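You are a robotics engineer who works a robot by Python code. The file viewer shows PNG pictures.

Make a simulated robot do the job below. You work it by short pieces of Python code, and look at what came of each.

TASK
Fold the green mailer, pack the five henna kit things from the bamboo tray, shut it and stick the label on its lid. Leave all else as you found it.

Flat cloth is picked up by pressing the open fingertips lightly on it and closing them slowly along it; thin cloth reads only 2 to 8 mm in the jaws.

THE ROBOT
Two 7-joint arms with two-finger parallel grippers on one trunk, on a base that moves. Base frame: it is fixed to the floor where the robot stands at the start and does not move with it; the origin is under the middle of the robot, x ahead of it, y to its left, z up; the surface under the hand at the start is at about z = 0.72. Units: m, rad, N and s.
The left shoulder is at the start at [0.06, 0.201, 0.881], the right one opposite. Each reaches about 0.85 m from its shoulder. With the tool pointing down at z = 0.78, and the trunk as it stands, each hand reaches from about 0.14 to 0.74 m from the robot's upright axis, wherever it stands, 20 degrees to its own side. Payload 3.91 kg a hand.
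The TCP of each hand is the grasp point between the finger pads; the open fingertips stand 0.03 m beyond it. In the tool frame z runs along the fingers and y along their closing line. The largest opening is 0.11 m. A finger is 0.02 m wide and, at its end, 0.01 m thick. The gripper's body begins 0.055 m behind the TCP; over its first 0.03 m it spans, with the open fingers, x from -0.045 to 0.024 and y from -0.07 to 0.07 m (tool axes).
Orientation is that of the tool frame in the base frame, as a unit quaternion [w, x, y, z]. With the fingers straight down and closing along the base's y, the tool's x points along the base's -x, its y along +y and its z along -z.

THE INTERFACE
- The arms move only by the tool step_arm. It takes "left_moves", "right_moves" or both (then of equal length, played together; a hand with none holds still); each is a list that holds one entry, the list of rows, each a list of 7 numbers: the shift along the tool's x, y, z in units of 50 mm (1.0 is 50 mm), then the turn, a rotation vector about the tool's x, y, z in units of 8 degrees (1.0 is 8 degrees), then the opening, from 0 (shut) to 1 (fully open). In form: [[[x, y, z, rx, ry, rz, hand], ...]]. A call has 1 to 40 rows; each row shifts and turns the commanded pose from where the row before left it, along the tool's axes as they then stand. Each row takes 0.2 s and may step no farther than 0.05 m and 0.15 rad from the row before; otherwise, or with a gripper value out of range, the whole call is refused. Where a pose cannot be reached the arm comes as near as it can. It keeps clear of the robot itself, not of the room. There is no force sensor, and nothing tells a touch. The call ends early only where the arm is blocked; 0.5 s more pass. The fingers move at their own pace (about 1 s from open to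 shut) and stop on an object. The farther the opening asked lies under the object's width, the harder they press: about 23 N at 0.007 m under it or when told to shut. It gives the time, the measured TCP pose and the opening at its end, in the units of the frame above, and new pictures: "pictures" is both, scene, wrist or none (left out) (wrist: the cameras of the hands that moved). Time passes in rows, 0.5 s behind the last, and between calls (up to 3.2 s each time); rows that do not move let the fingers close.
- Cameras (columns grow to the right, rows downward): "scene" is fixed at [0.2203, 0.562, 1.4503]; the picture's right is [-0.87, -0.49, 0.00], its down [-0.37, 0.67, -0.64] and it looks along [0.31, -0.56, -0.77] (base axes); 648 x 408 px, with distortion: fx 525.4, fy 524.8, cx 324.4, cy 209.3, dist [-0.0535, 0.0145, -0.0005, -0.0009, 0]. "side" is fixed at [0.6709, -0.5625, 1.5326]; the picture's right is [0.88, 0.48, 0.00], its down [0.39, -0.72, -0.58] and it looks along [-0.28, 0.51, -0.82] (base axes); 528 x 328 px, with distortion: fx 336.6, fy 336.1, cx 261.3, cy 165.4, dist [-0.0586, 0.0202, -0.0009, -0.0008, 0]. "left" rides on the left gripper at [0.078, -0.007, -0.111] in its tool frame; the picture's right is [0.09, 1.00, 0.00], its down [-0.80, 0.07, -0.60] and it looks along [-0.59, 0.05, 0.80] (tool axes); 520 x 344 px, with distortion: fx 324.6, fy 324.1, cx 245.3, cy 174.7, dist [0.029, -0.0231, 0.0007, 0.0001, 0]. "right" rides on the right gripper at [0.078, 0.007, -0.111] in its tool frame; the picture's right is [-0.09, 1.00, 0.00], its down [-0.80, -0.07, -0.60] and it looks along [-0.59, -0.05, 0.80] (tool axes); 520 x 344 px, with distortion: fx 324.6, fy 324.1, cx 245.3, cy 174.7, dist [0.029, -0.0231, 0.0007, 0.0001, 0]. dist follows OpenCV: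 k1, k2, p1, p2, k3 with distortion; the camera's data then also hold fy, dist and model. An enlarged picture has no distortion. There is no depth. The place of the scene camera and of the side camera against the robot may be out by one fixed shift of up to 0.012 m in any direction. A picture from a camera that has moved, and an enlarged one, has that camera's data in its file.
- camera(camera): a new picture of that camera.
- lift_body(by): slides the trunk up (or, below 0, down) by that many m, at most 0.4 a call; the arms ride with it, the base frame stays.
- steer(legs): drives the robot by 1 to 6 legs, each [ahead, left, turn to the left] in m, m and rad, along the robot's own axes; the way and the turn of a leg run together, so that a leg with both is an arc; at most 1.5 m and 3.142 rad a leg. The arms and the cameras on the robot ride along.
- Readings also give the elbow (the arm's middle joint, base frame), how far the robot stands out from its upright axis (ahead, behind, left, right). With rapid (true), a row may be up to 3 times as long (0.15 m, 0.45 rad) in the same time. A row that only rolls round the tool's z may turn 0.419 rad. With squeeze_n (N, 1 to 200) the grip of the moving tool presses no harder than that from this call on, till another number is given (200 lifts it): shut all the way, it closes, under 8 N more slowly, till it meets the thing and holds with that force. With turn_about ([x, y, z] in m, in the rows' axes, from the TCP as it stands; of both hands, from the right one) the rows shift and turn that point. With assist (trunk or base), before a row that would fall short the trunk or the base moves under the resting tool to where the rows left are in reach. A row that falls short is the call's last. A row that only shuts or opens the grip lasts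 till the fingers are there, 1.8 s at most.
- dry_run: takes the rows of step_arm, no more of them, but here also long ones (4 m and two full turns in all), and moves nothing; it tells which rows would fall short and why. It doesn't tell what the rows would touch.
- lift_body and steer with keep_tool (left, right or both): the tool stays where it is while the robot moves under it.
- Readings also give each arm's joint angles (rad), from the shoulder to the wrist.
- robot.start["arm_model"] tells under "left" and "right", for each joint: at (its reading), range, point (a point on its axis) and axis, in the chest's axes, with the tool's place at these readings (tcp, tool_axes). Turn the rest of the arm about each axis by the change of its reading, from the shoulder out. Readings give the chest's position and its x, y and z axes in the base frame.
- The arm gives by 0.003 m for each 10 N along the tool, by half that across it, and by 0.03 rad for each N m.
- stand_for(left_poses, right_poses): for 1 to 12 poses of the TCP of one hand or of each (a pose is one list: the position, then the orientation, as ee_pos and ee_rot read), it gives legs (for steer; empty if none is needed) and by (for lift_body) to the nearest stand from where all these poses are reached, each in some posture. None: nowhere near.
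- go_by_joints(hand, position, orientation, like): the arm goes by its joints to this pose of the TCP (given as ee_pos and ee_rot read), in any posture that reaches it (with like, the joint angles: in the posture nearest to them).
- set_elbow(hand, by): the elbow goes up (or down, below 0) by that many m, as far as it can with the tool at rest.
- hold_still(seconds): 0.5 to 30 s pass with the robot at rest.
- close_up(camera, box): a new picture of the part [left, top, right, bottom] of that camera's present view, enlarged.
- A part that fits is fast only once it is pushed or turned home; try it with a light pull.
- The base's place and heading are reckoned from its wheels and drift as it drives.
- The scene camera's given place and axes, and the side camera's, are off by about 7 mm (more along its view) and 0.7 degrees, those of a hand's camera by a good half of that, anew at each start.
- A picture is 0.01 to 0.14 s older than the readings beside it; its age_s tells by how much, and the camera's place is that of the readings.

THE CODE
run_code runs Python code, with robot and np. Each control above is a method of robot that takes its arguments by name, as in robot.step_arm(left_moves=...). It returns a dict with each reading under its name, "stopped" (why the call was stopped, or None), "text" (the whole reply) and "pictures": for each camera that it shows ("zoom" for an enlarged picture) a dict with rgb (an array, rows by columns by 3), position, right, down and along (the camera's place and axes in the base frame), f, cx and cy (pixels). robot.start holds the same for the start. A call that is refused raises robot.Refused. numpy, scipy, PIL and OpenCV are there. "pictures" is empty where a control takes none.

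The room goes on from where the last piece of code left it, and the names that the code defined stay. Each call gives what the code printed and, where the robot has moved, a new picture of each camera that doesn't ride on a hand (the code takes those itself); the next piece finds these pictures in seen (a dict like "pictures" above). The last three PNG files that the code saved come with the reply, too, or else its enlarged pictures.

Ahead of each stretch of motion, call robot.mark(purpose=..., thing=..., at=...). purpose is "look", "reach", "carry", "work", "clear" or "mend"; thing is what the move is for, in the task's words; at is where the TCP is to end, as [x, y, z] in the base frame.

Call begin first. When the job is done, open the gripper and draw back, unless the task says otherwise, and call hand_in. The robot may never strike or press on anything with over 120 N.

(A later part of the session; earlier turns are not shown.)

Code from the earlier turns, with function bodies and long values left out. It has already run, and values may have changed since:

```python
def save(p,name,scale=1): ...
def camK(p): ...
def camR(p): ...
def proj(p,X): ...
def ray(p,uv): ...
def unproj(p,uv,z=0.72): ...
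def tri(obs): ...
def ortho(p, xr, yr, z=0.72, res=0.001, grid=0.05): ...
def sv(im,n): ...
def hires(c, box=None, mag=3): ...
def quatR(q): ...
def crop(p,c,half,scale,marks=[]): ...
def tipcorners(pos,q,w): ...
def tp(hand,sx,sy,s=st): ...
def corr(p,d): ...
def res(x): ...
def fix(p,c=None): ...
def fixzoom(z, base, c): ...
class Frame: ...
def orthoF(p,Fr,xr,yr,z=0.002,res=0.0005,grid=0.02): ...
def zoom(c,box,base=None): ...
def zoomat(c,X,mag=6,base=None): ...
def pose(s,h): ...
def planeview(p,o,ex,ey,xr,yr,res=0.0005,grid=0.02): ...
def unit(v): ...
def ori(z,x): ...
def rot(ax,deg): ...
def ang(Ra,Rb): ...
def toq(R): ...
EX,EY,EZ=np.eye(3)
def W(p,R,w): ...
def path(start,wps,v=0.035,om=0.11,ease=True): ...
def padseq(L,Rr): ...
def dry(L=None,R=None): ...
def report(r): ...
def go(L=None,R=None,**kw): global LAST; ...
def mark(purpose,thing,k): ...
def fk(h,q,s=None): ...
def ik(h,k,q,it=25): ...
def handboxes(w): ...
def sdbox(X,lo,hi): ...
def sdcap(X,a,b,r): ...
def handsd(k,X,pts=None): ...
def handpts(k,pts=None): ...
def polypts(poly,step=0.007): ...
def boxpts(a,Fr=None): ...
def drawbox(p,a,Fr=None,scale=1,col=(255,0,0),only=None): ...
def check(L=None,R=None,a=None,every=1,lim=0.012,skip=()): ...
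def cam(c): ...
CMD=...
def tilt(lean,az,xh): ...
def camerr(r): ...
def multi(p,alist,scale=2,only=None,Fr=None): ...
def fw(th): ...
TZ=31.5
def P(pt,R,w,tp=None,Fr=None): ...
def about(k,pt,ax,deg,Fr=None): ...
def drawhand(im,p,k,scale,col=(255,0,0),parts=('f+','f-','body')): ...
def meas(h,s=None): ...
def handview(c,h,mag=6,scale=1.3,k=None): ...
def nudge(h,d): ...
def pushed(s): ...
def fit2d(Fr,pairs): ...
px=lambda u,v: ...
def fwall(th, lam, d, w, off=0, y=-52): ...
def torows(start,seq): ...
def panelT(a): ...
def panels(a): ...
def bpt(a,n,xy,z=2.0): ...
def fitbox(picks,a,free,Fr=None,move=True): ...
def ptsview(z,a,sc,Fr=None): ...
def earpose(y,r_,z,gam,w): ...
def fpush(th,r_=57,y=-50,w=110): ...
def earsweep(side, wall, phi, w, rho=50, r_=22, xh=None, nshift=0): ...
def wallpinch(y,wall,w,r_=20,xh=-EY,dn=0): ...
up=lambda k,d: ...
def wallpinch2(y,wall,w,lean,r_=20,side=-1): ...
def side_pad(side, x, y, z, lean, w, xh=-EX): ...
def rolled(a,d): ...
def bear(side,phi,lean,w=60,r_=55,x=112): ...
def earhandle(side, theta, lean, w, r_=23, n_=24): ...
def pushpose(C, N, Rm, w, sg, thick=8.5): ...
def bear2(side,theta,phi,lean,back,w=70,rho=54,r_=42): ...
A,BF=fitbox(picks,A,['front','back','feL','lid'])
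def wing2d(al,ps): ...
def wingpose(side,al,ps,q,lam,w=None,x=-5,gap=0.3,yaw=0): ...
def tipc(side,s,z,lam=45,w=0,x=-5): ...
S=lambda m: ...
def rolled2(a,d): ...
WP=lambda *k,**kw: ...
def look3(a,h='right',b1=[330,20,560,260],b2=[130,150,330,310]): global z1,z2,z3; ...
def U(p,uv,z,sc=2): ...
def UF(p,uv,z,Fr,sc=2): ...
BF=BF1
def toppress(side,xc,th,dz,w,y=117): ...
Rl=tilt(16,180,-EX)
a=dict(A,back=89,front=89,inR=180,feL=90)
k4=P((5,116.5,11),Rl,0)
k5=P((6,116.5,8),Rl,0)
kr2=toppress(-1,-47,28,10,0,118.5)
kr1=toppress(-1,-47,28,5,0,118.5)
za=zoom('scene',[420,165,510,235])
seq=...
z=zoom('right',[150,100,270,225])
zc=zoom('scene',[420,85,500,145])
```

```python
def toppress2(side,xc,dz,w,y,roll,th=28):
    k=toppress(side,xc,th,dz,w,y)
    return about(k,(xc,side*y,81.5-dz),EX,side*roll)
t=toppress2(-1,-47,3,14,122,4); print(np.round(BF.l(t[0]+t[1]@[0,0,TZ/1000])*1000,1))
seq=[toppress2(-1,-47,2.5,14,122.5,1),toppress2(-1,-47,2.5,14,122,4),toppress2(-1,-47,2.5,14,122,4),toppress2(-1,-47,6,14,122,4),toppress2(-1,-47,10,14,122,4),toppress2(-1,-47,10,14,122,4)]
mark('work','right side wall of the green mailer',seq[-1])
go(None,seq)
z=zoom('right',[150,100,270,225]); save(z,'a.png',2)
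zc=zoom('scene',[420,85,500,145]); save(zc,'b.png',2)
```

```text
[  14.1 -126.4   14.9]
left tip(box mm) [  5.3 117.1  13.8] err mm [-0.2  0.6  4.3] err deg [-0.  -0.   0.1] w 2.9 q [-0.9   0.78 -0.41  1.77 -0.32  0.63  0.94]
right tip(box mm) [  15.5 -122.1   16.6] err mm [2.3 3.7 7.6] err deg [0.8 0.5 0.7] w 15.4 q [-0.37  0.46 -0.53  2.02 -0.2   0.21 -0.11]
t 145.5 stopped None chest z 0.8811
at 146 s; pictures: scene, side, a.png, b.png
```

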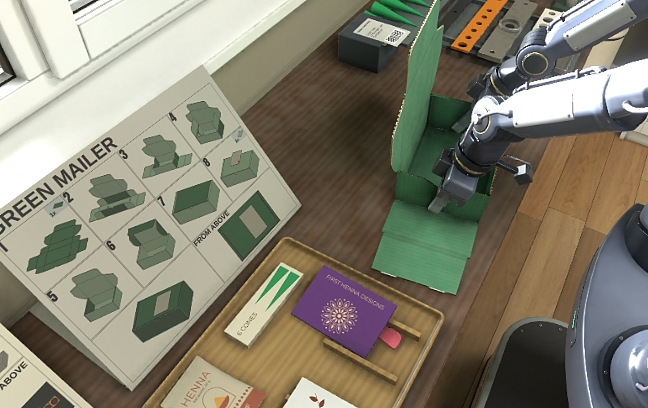

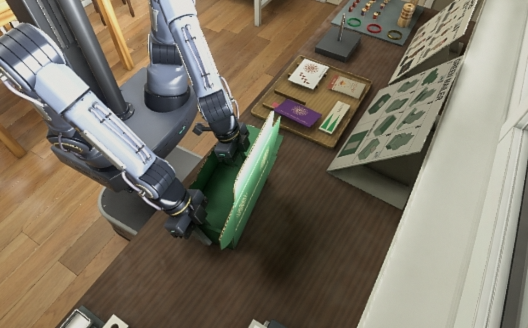

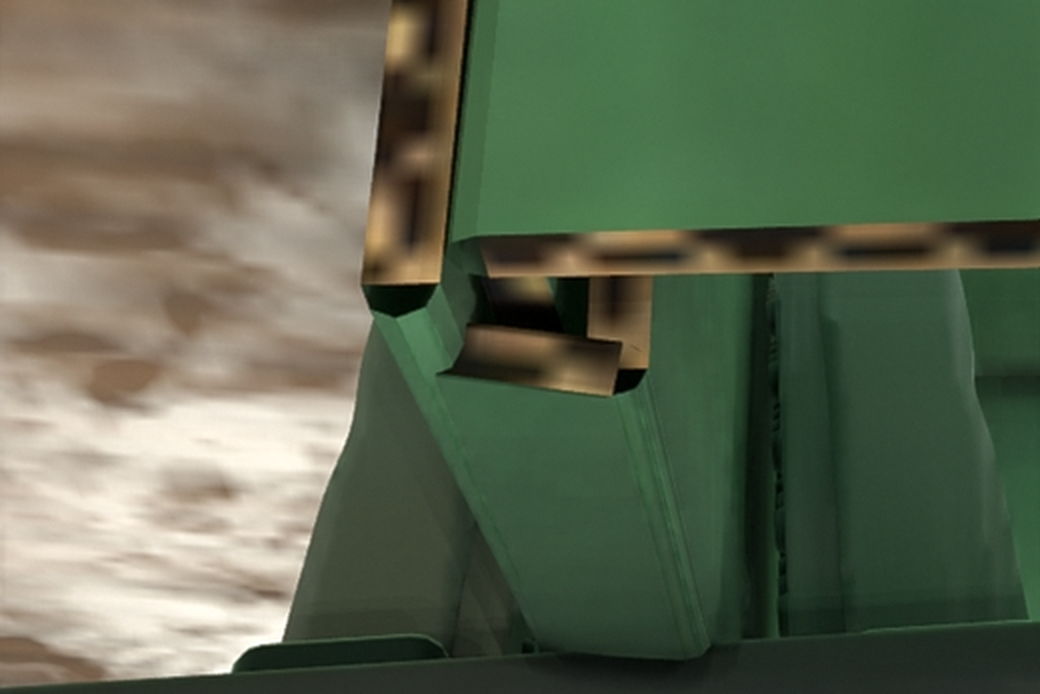

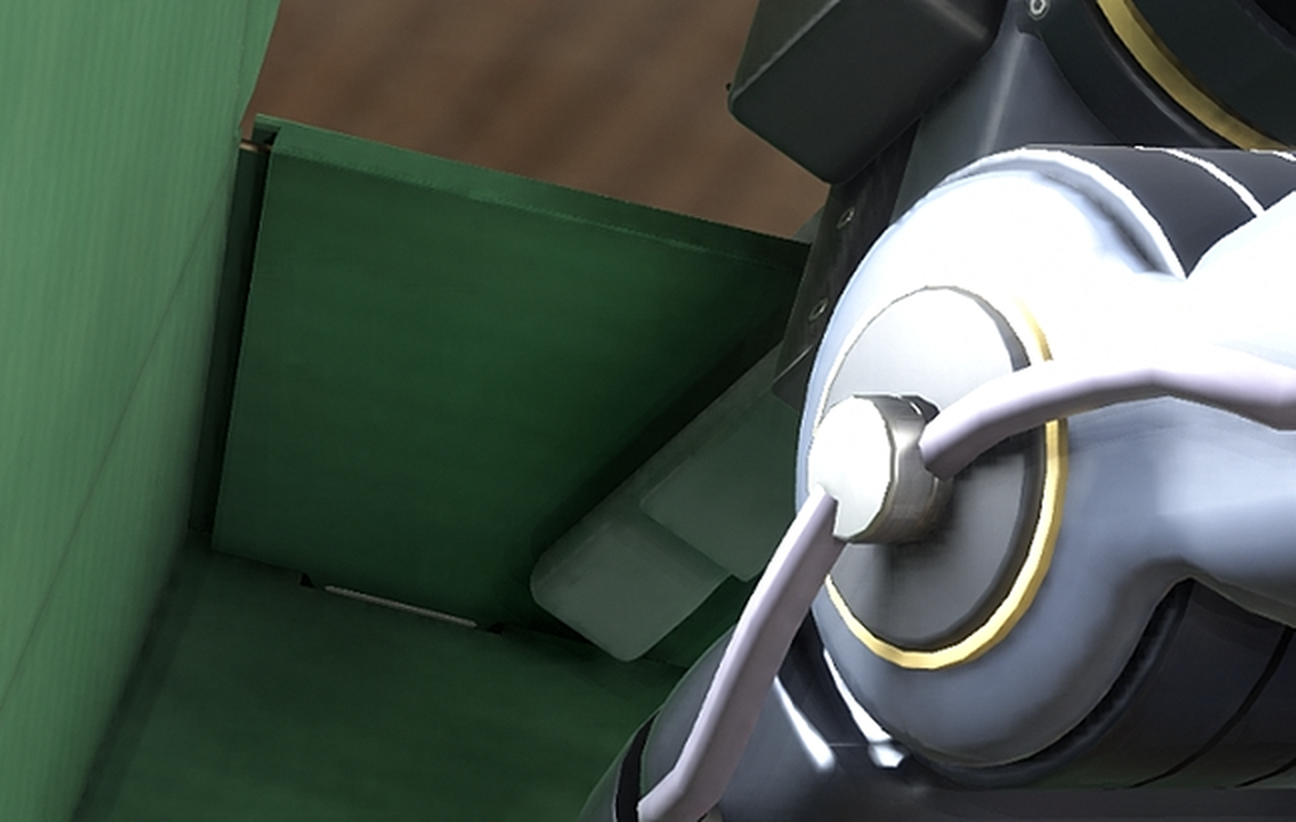

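```python
seq=[toppress2(-1,-47,4,14,121,3),toppress2(-1,-47,-3,19,118.5,0),toppress2(-1,-47,-3,19,118.5,0)]
mark('work','right side wall of the green mailer',seq[-1])
go(None,seq)
z=zoom('right',[150,100,270,225]); save(z,'a.png',2)
zc=zoom('scene',[420,85,500,145]); save(zc,'b.png',2)
```

```text
left tip(box mm) [  6.3 117.   13.4] err mm [0.7 0.5 3.9] err deg [-0. -0.  0.] w 2.9 q [-0.9   0.78 -0.41  1.77 -0.32  0.63  0.94]
right tip(box mm) [  14.2 -119.6   21.6] err mm [ 0.9 -1.2 -0.3] err deg [0.2 0.3 0.2] w 19.5 q [-0.28  0.42 -0.44  2.02 -0.16  0.23 -0.15]
t 146.3 stopped None chest z 0.8812
at 146 s; pictures: scene, side, a.png, b.png
```

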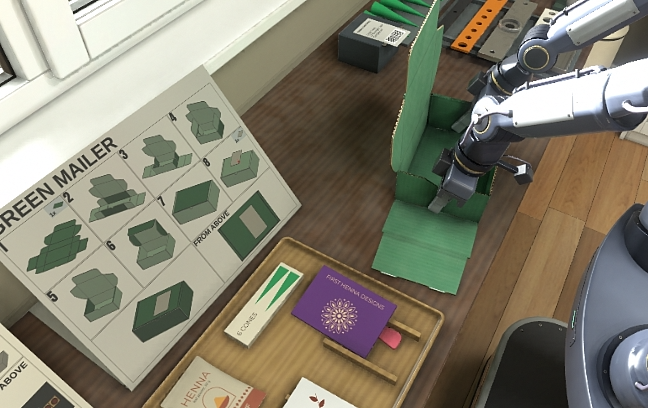

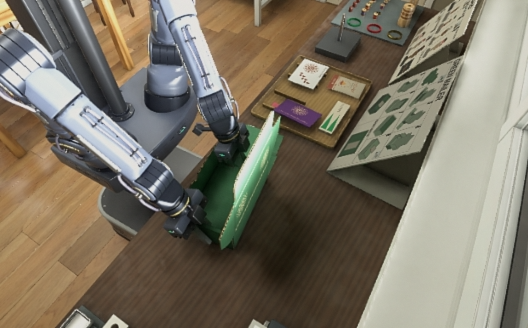

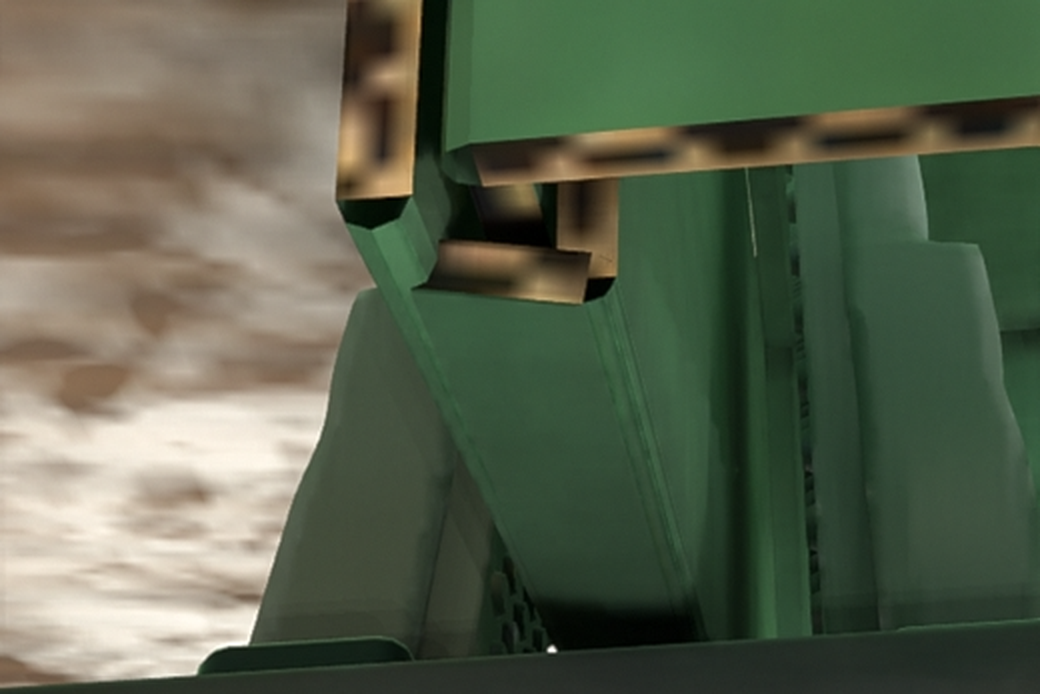

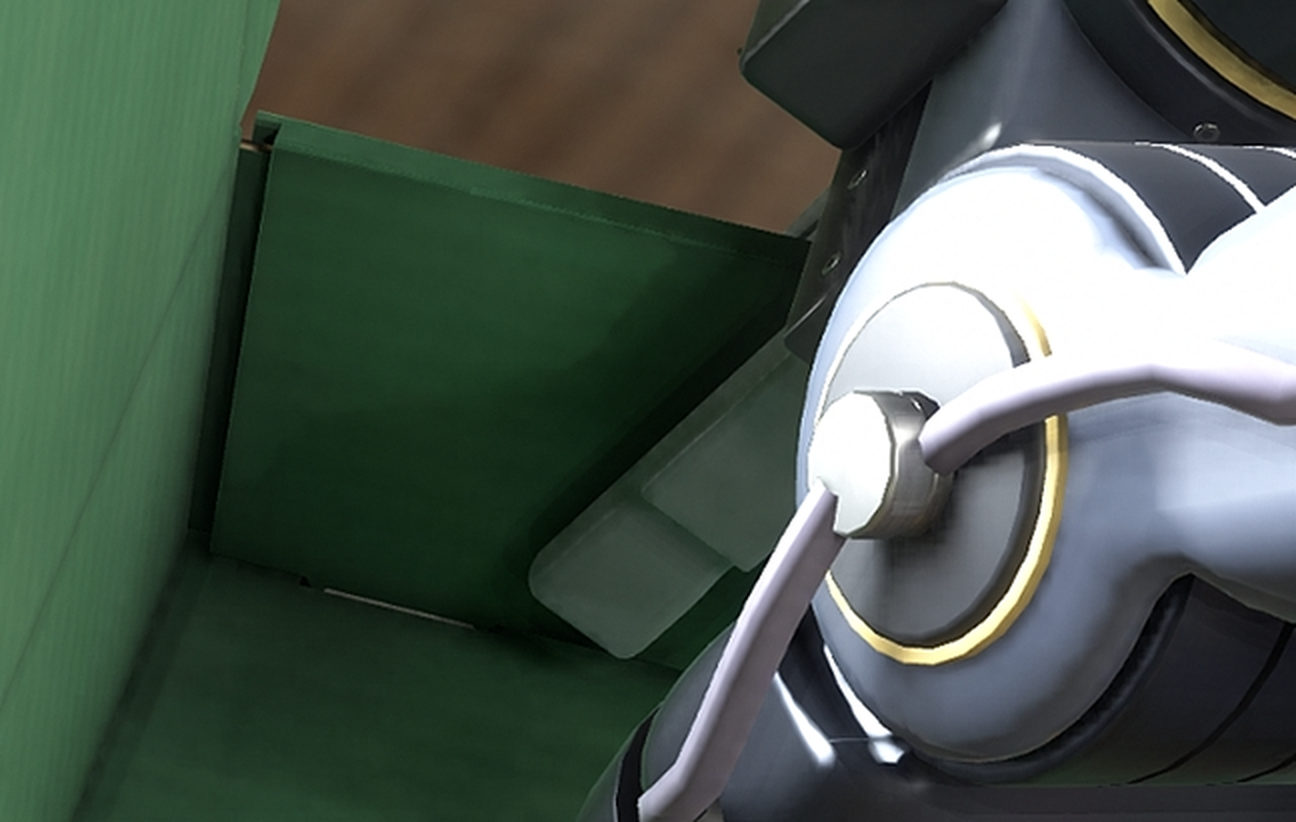

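```python
seq=[toppress2(-1,-47,5,19,118.5,0),toppress2(-1,-47,11,19,118.5,0),toppress2(-1,-47,12,19,118.5,0)]
mark('work','right side wall of the green mailer',seq[-1])
go(None,seq)
z=zoom('right',[150,100,270,225]); save(z,'a.png',2)
zc=zoom('scene',[420,85,500,145]); save(zc,'b.png',2)
```

```text
left tip(box mm) [  6.3 117.5  13.4] err mm [0.7 1.  3.9] err deg [-0. -0.  0.] w 2.9 q [-0.9   0.78 -0.41  1.77 -0.32  0.63  0.94]
right tip(box mm) [  13.2 -117.7   15.1] err mm [0.4 0.8 8.4] err deg [0.  1.3 0.3] w 19.5 q [-0.27  0.44 -0.44  2.01 -0.16  0.24 -0.15]
t 147.3 stopped None chest z 0.8806
at 147 s; pictures: scene, side, a.png, b.png
```

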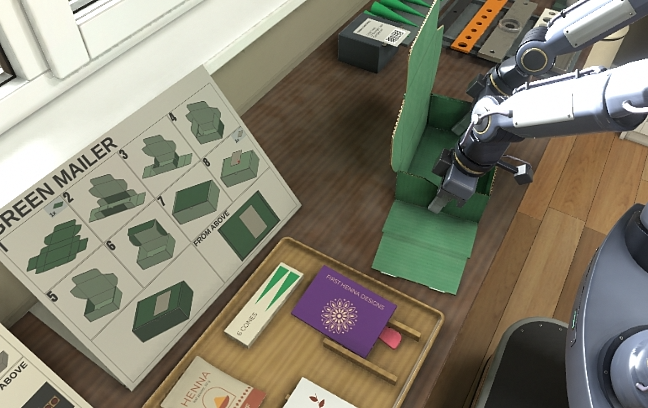

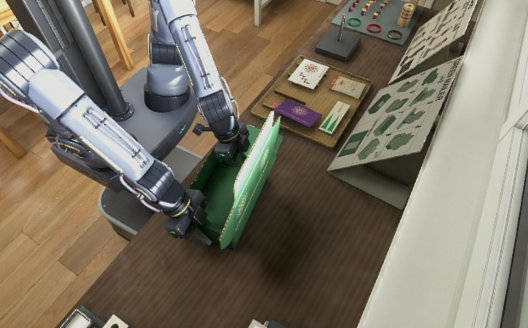

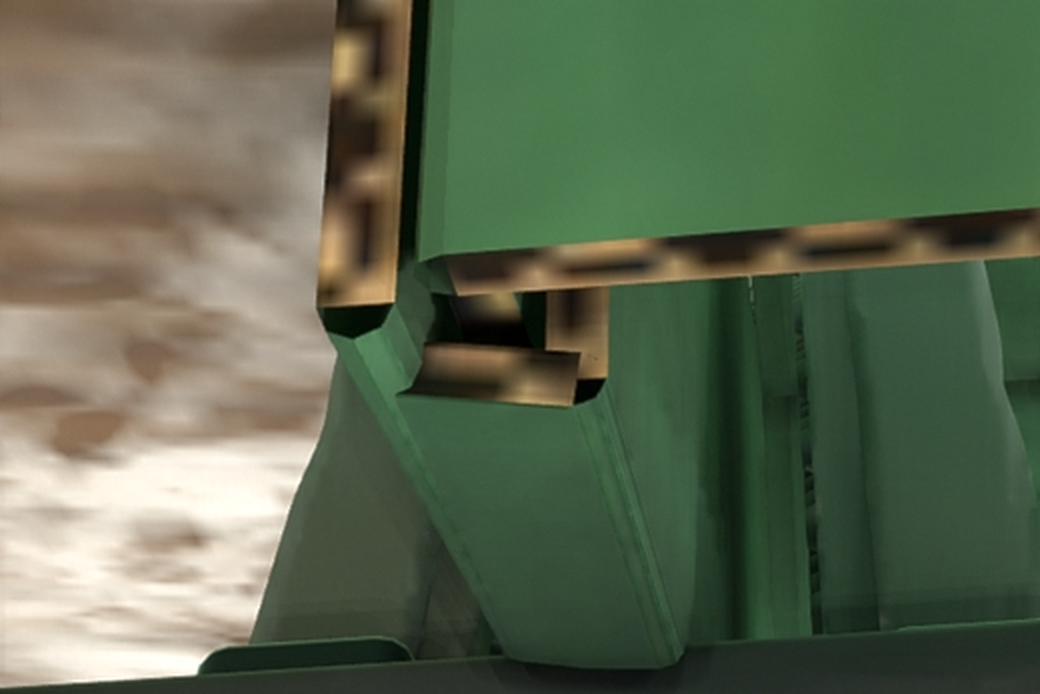

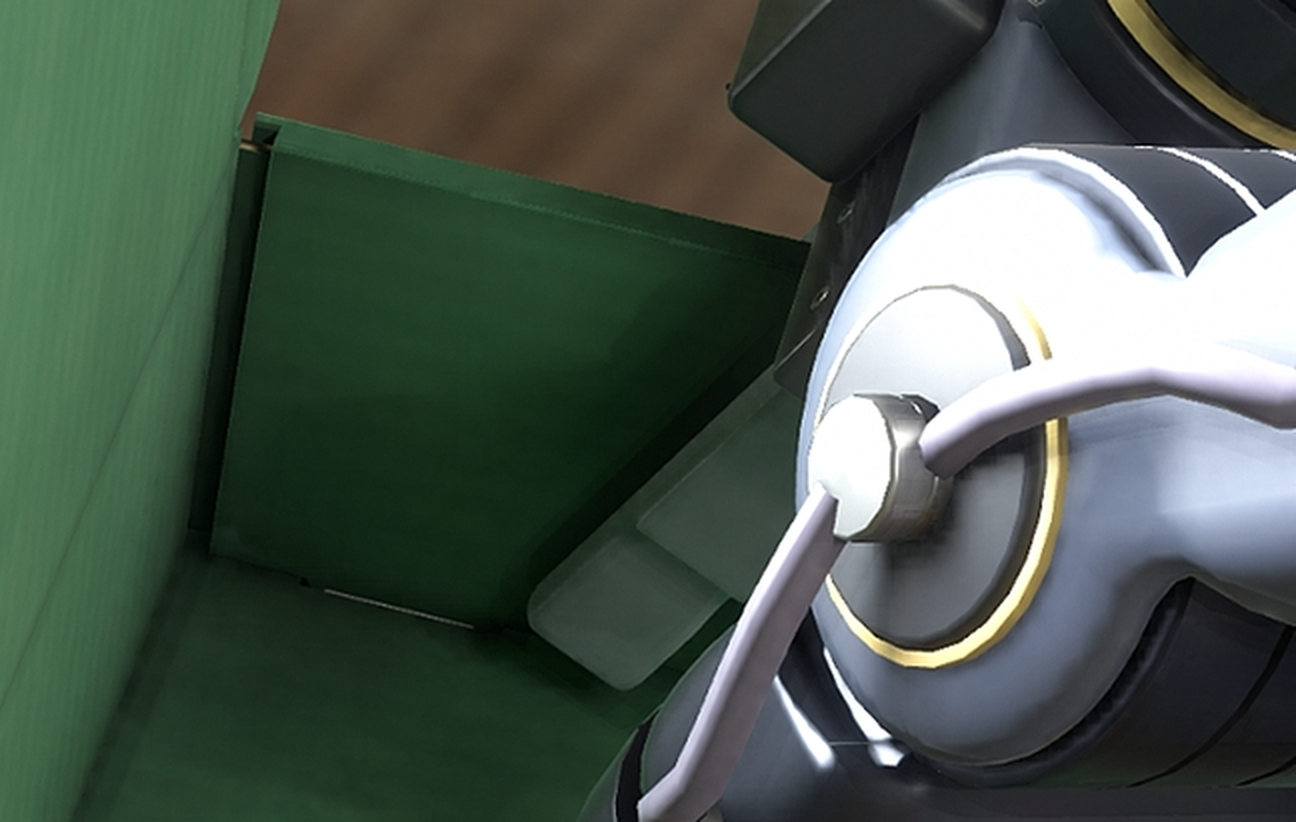

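```python
T1=zoom('scene',[270,245,450,405]); save(T1,'a.png',2)
T2=zoom('side',[250,50,375,150]); save(T2,'b.png',3)
T3=zoom('scene',[130,240,370,408]); save(T3,'c.png',2)
```

```text
at 147 s; pictures: a.png, b.png, c.png
```

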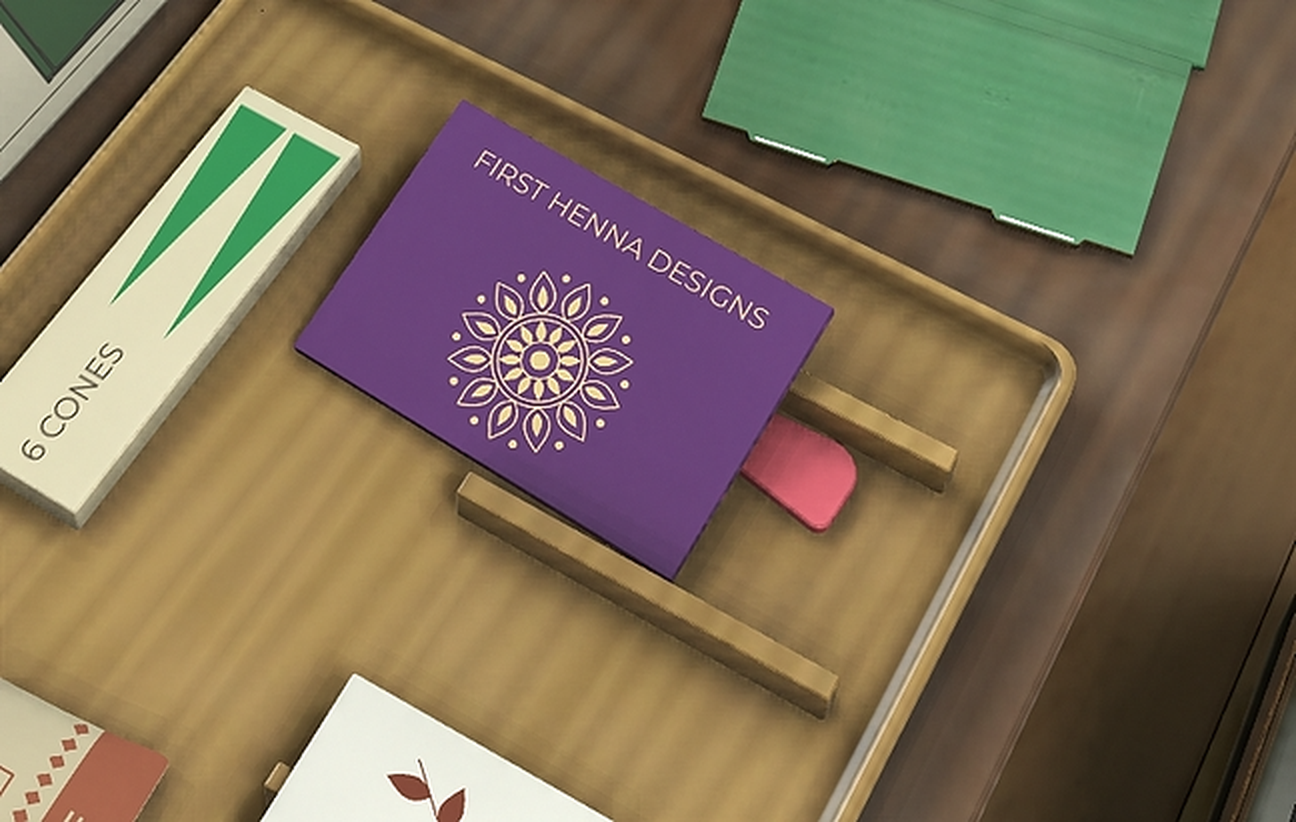

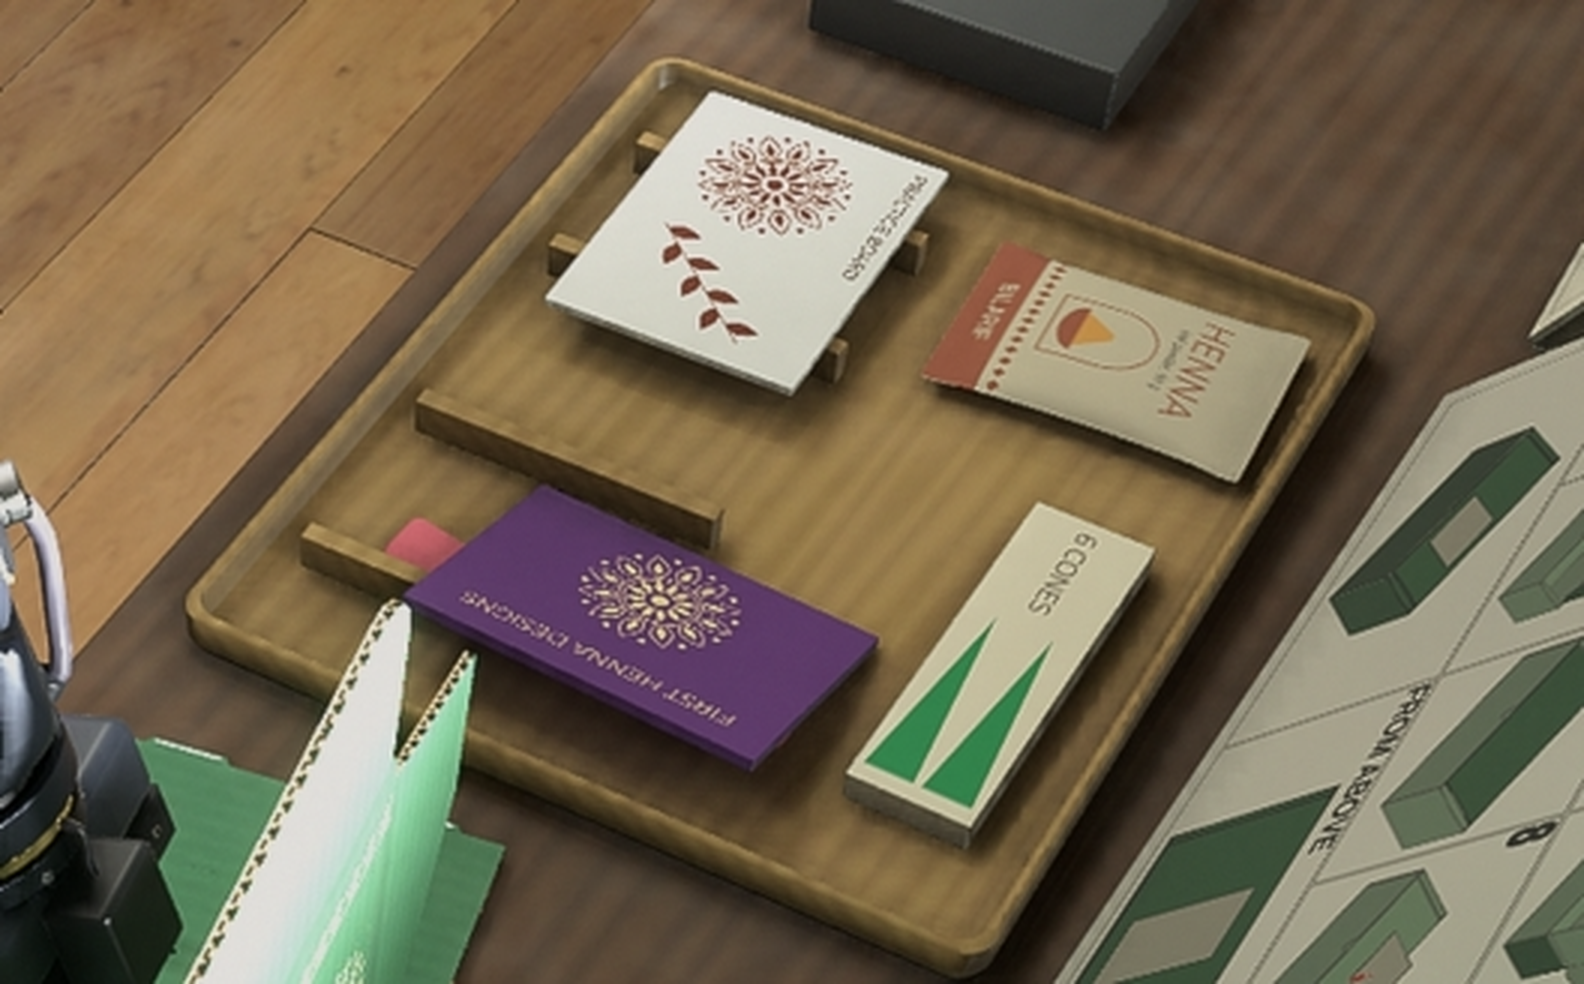

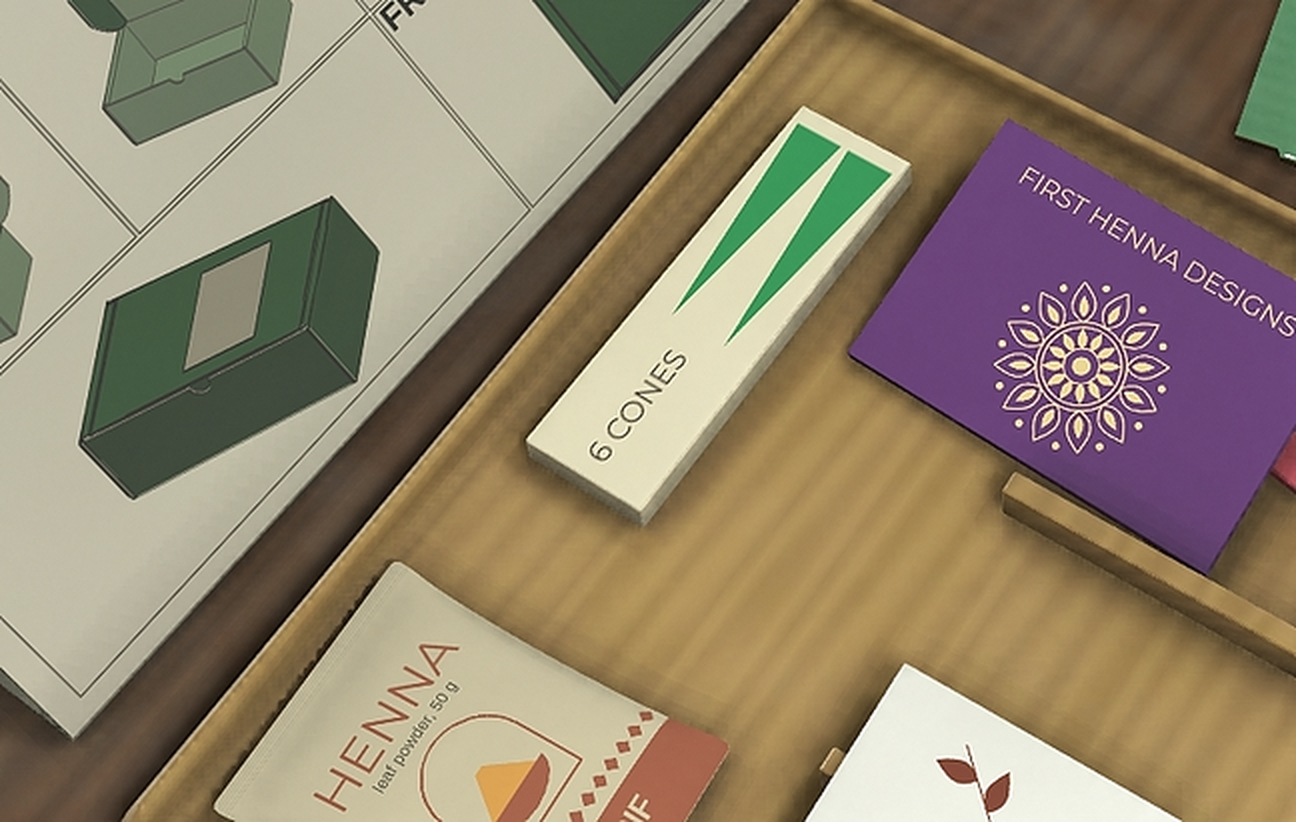

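```python
def T_(pa,ua,sa,pb,ub,sb):
    r=tri([(pa,np.array(ua,float)/sa),(pb,np.array(ub,float)/sb)])
    return r
pairs=dict(
 bk_far_near=((462,100),(752,762)), bk_robot_near=((834,311),(404,594)), bk_robot_left=((674,574),(543,485)), bk_far_left=((294,346),(879,637)),
 cone_a=((246,87),(972,827)), cone_b=((361,147),(846,772)), cone_c=((78,514),(1039,502)),
 rail2_r_top=((837,680),(417,404)), rail2_far_top=((471,472),(714,518)), rail1_r_top=((957,452),(303,536)),
 board_a=((354,674),(793,390)),
 spat_tip=((822,528),(414,518)), tray_corner=((1075,370),(188,603)))
for n,(a_,b_) in pairs.items(): print(n,T_(T1,a_,2,T2,b_,3))
for n,(a_,b_) in dict(cone_d=((526,440),(1155,548)),pouch_a=((395,561),(1239,480)),pouch_b=((728,742),(923,377)),pouch_c=((214,808),(1311,340))).items(): print(n,T_(T3,a_,2,T2,b_,3))
```

```text
bk_far_near (array([0.4555, 0.1321, 0.7478]), [array([0.1, 0.1]), array([0.3, 0.1])])
bk_robot_near (array([0.3215, 0.1451, 0.7473]), [array([-1. , -0.1]), array([-0.4,  0. ])])
bk_robot_left (array([0.3305, 0.2348, 0.7268]), [array([-1.6, -0.2]), array([-0.7,  0. ])])
bk_far_left (array([0.4641, 0.2239, 0.7264]), [array([-0.5, -0.1]), array([-0.1,  0.1])])
cone_a (array([0.5249, 0.1531, 0.7333]), [array([-0.7, -0.1]), array([-0.3,  0.1])])
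cone_b (array([0.4801, 0.1552, 0.7336]), [array([-0.5, -0. ]), array([-0.1,  0.1])])
cone_c (array([0.489 , 0.3044, 0.733 ]), [array([-1.5, -0.3]), array([-0.7,  0.2])])
rail2_r_top (array([0.2758, 0.2439, 0.7335]), [array([-0.8, -0.1]), array([-0.2,  0.1])])
rail2_far_top (array([0.3943, 0.2391, 0.7365]), [array([-0.7, -0.1]), array([-0.2,  0.1])])
rail1_r_top (array([0.2726, 0.1639, 0.7352]), [array([-1.2, -0.1]), array([-0.5,  0. ])])
board_a (array([0.3929, 0.3092, 0.7393]), [array([-0.8, -0.1]), array([-0.2,  0.1])])
spat_tip (array([0.2982, 0.1999, 0.7251]), [array([-0.1, -0. ]), array([0.1, 0.1])])
tray_corner (array([0.2518, 0.1195, 0.732 ]), [array([-1.5, -0.1]), array([-0.7, -0.1])])
cone_d (array([0.5332, 0.3019, 0.7339]), [array([-0.1,  0. ]), array([0.2, 0.1])])
pouch_a (array([0.5465, 0.3526, 0.7297]), [array([-0.8, -0.2]), array([-0.3,  0.2])])
pouch_b (array([0.4281, 0.3502, 0.7286]), [array([-0.2, -0.1]), array([0.1, 0.1])])
pouch_c (array([0.5453, 0.4365, 0.7292]), [array([-0.4, -0.1]), array([-0. ,  0.2])])
at 147 s; pictures: none, as the robot has not moved
```

```python
A.update(outR=90,inR=180,feR=90,beR=90,front=86,back=87)
kr=toppress2(-1,-47,-4,19,118.3,0); krc=(kr[0],kr[1],0.0)
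l0=CMD['left']
lo1=P((5.5,116.5,13),Rl,12); lo2=P((-3,115,32),Rl,50)
mark('reach','right side wall of the green mailer',kr)
go([l0,lo1,lo1,(lo1[0],lo1[1],0.05),lo2,lo2],[kr,krc,krc,krc,krc,krc],squeeze_n=200)
a=dict(A,feL=100,beL=90)
z4=cam('left'); sv(drawbox(z4,a,scale=2),'b.png')
za=zoom('scene',[420,165,510,235]); sv(drawbox(za,a,scale=2),'c.png')
z=zoom('right',[150,100,270,225]); save(z,'a.png',2)
```

```text
left tip(box mm) [ -3.2 116.1  34.3] err mm [0.3 1.2 0.8] err deg [-0.3  0.   0.1] w 50.2 q [-0.93  0.73 -0.42  1.78 -0.32  0.68  0.95]
right tip(box mm) [  13.2 -118.1   21.5] err mm [ 0.   0.1 -1.4] err deg [-0.   0.4  0.3] w 9.0 q [-0.29  0.42 -0.44  2.02 -0.17  0.23 -0.14]
t 149.5 stopped None chest z 0.8806
at 150 s; pictures: scene, side, b.png, c.png, a.png
```

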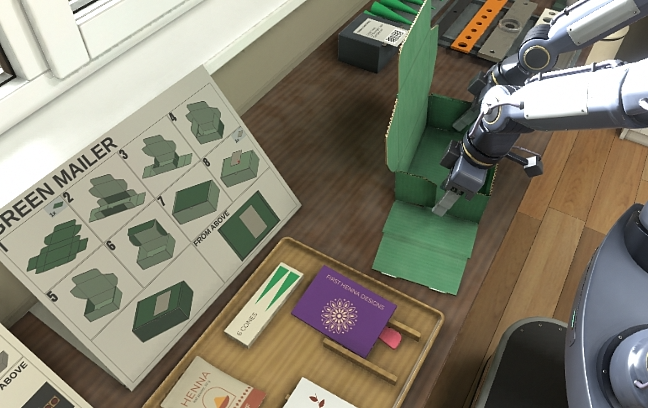

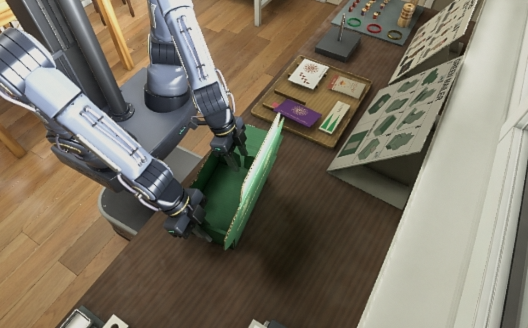

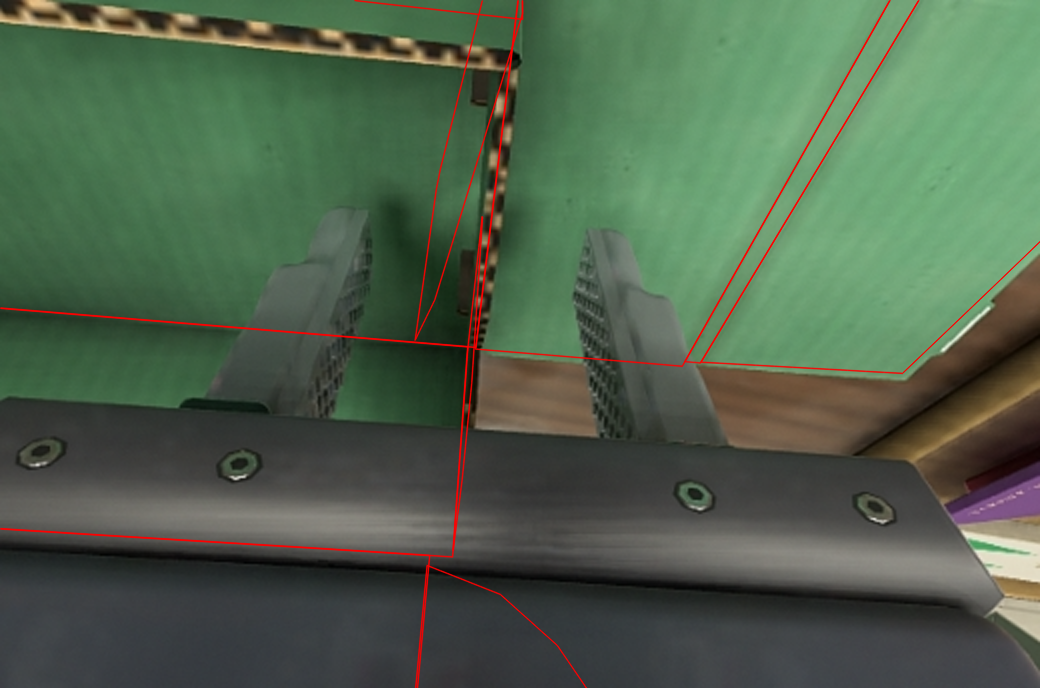

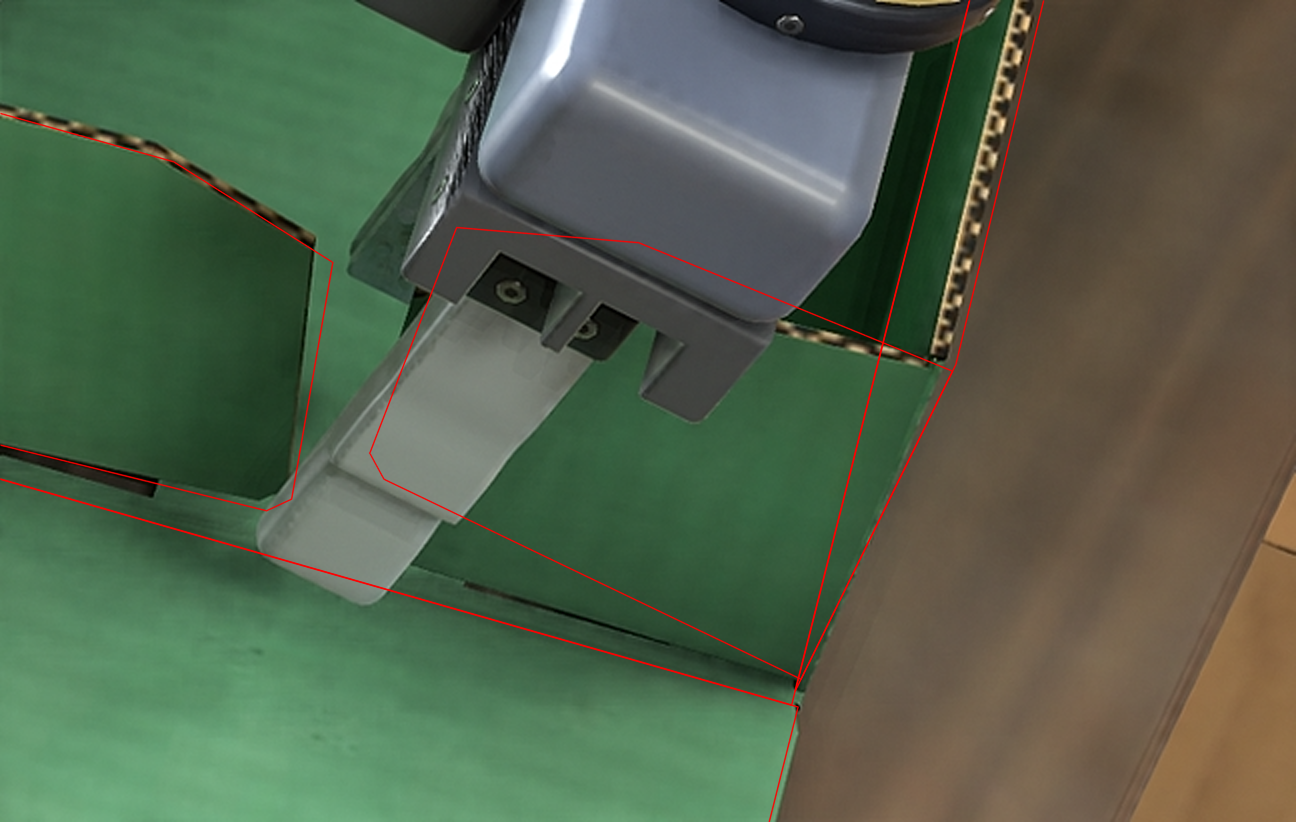

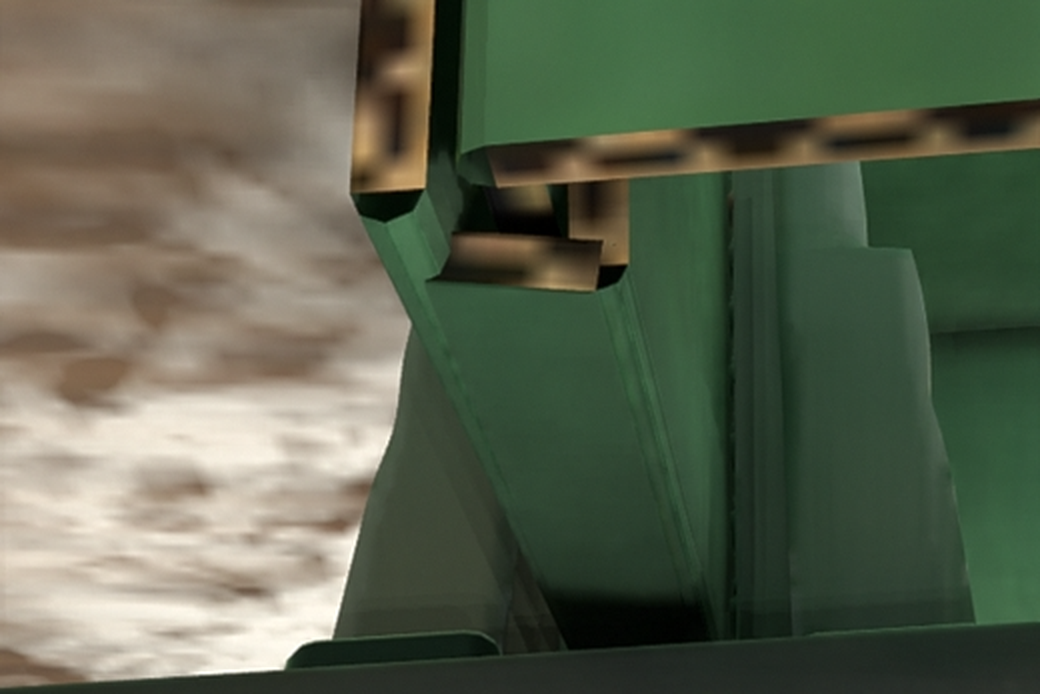

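```python
A.update(front=89,feL=90,back=85,lid=-2)
z1=zoom('scene',[330,0,530,230]); sv(drawbox(z1,A,scale=2),'a.png')
z2=zoom('side',[170,100,320,265]); sv(drawbox(z2,A,scale=3),'b.png')
sv(drawbox(za,A,scale=2),'c.png')
```

```text
at 150 s; pictures: a.png, b.png, c.png
```

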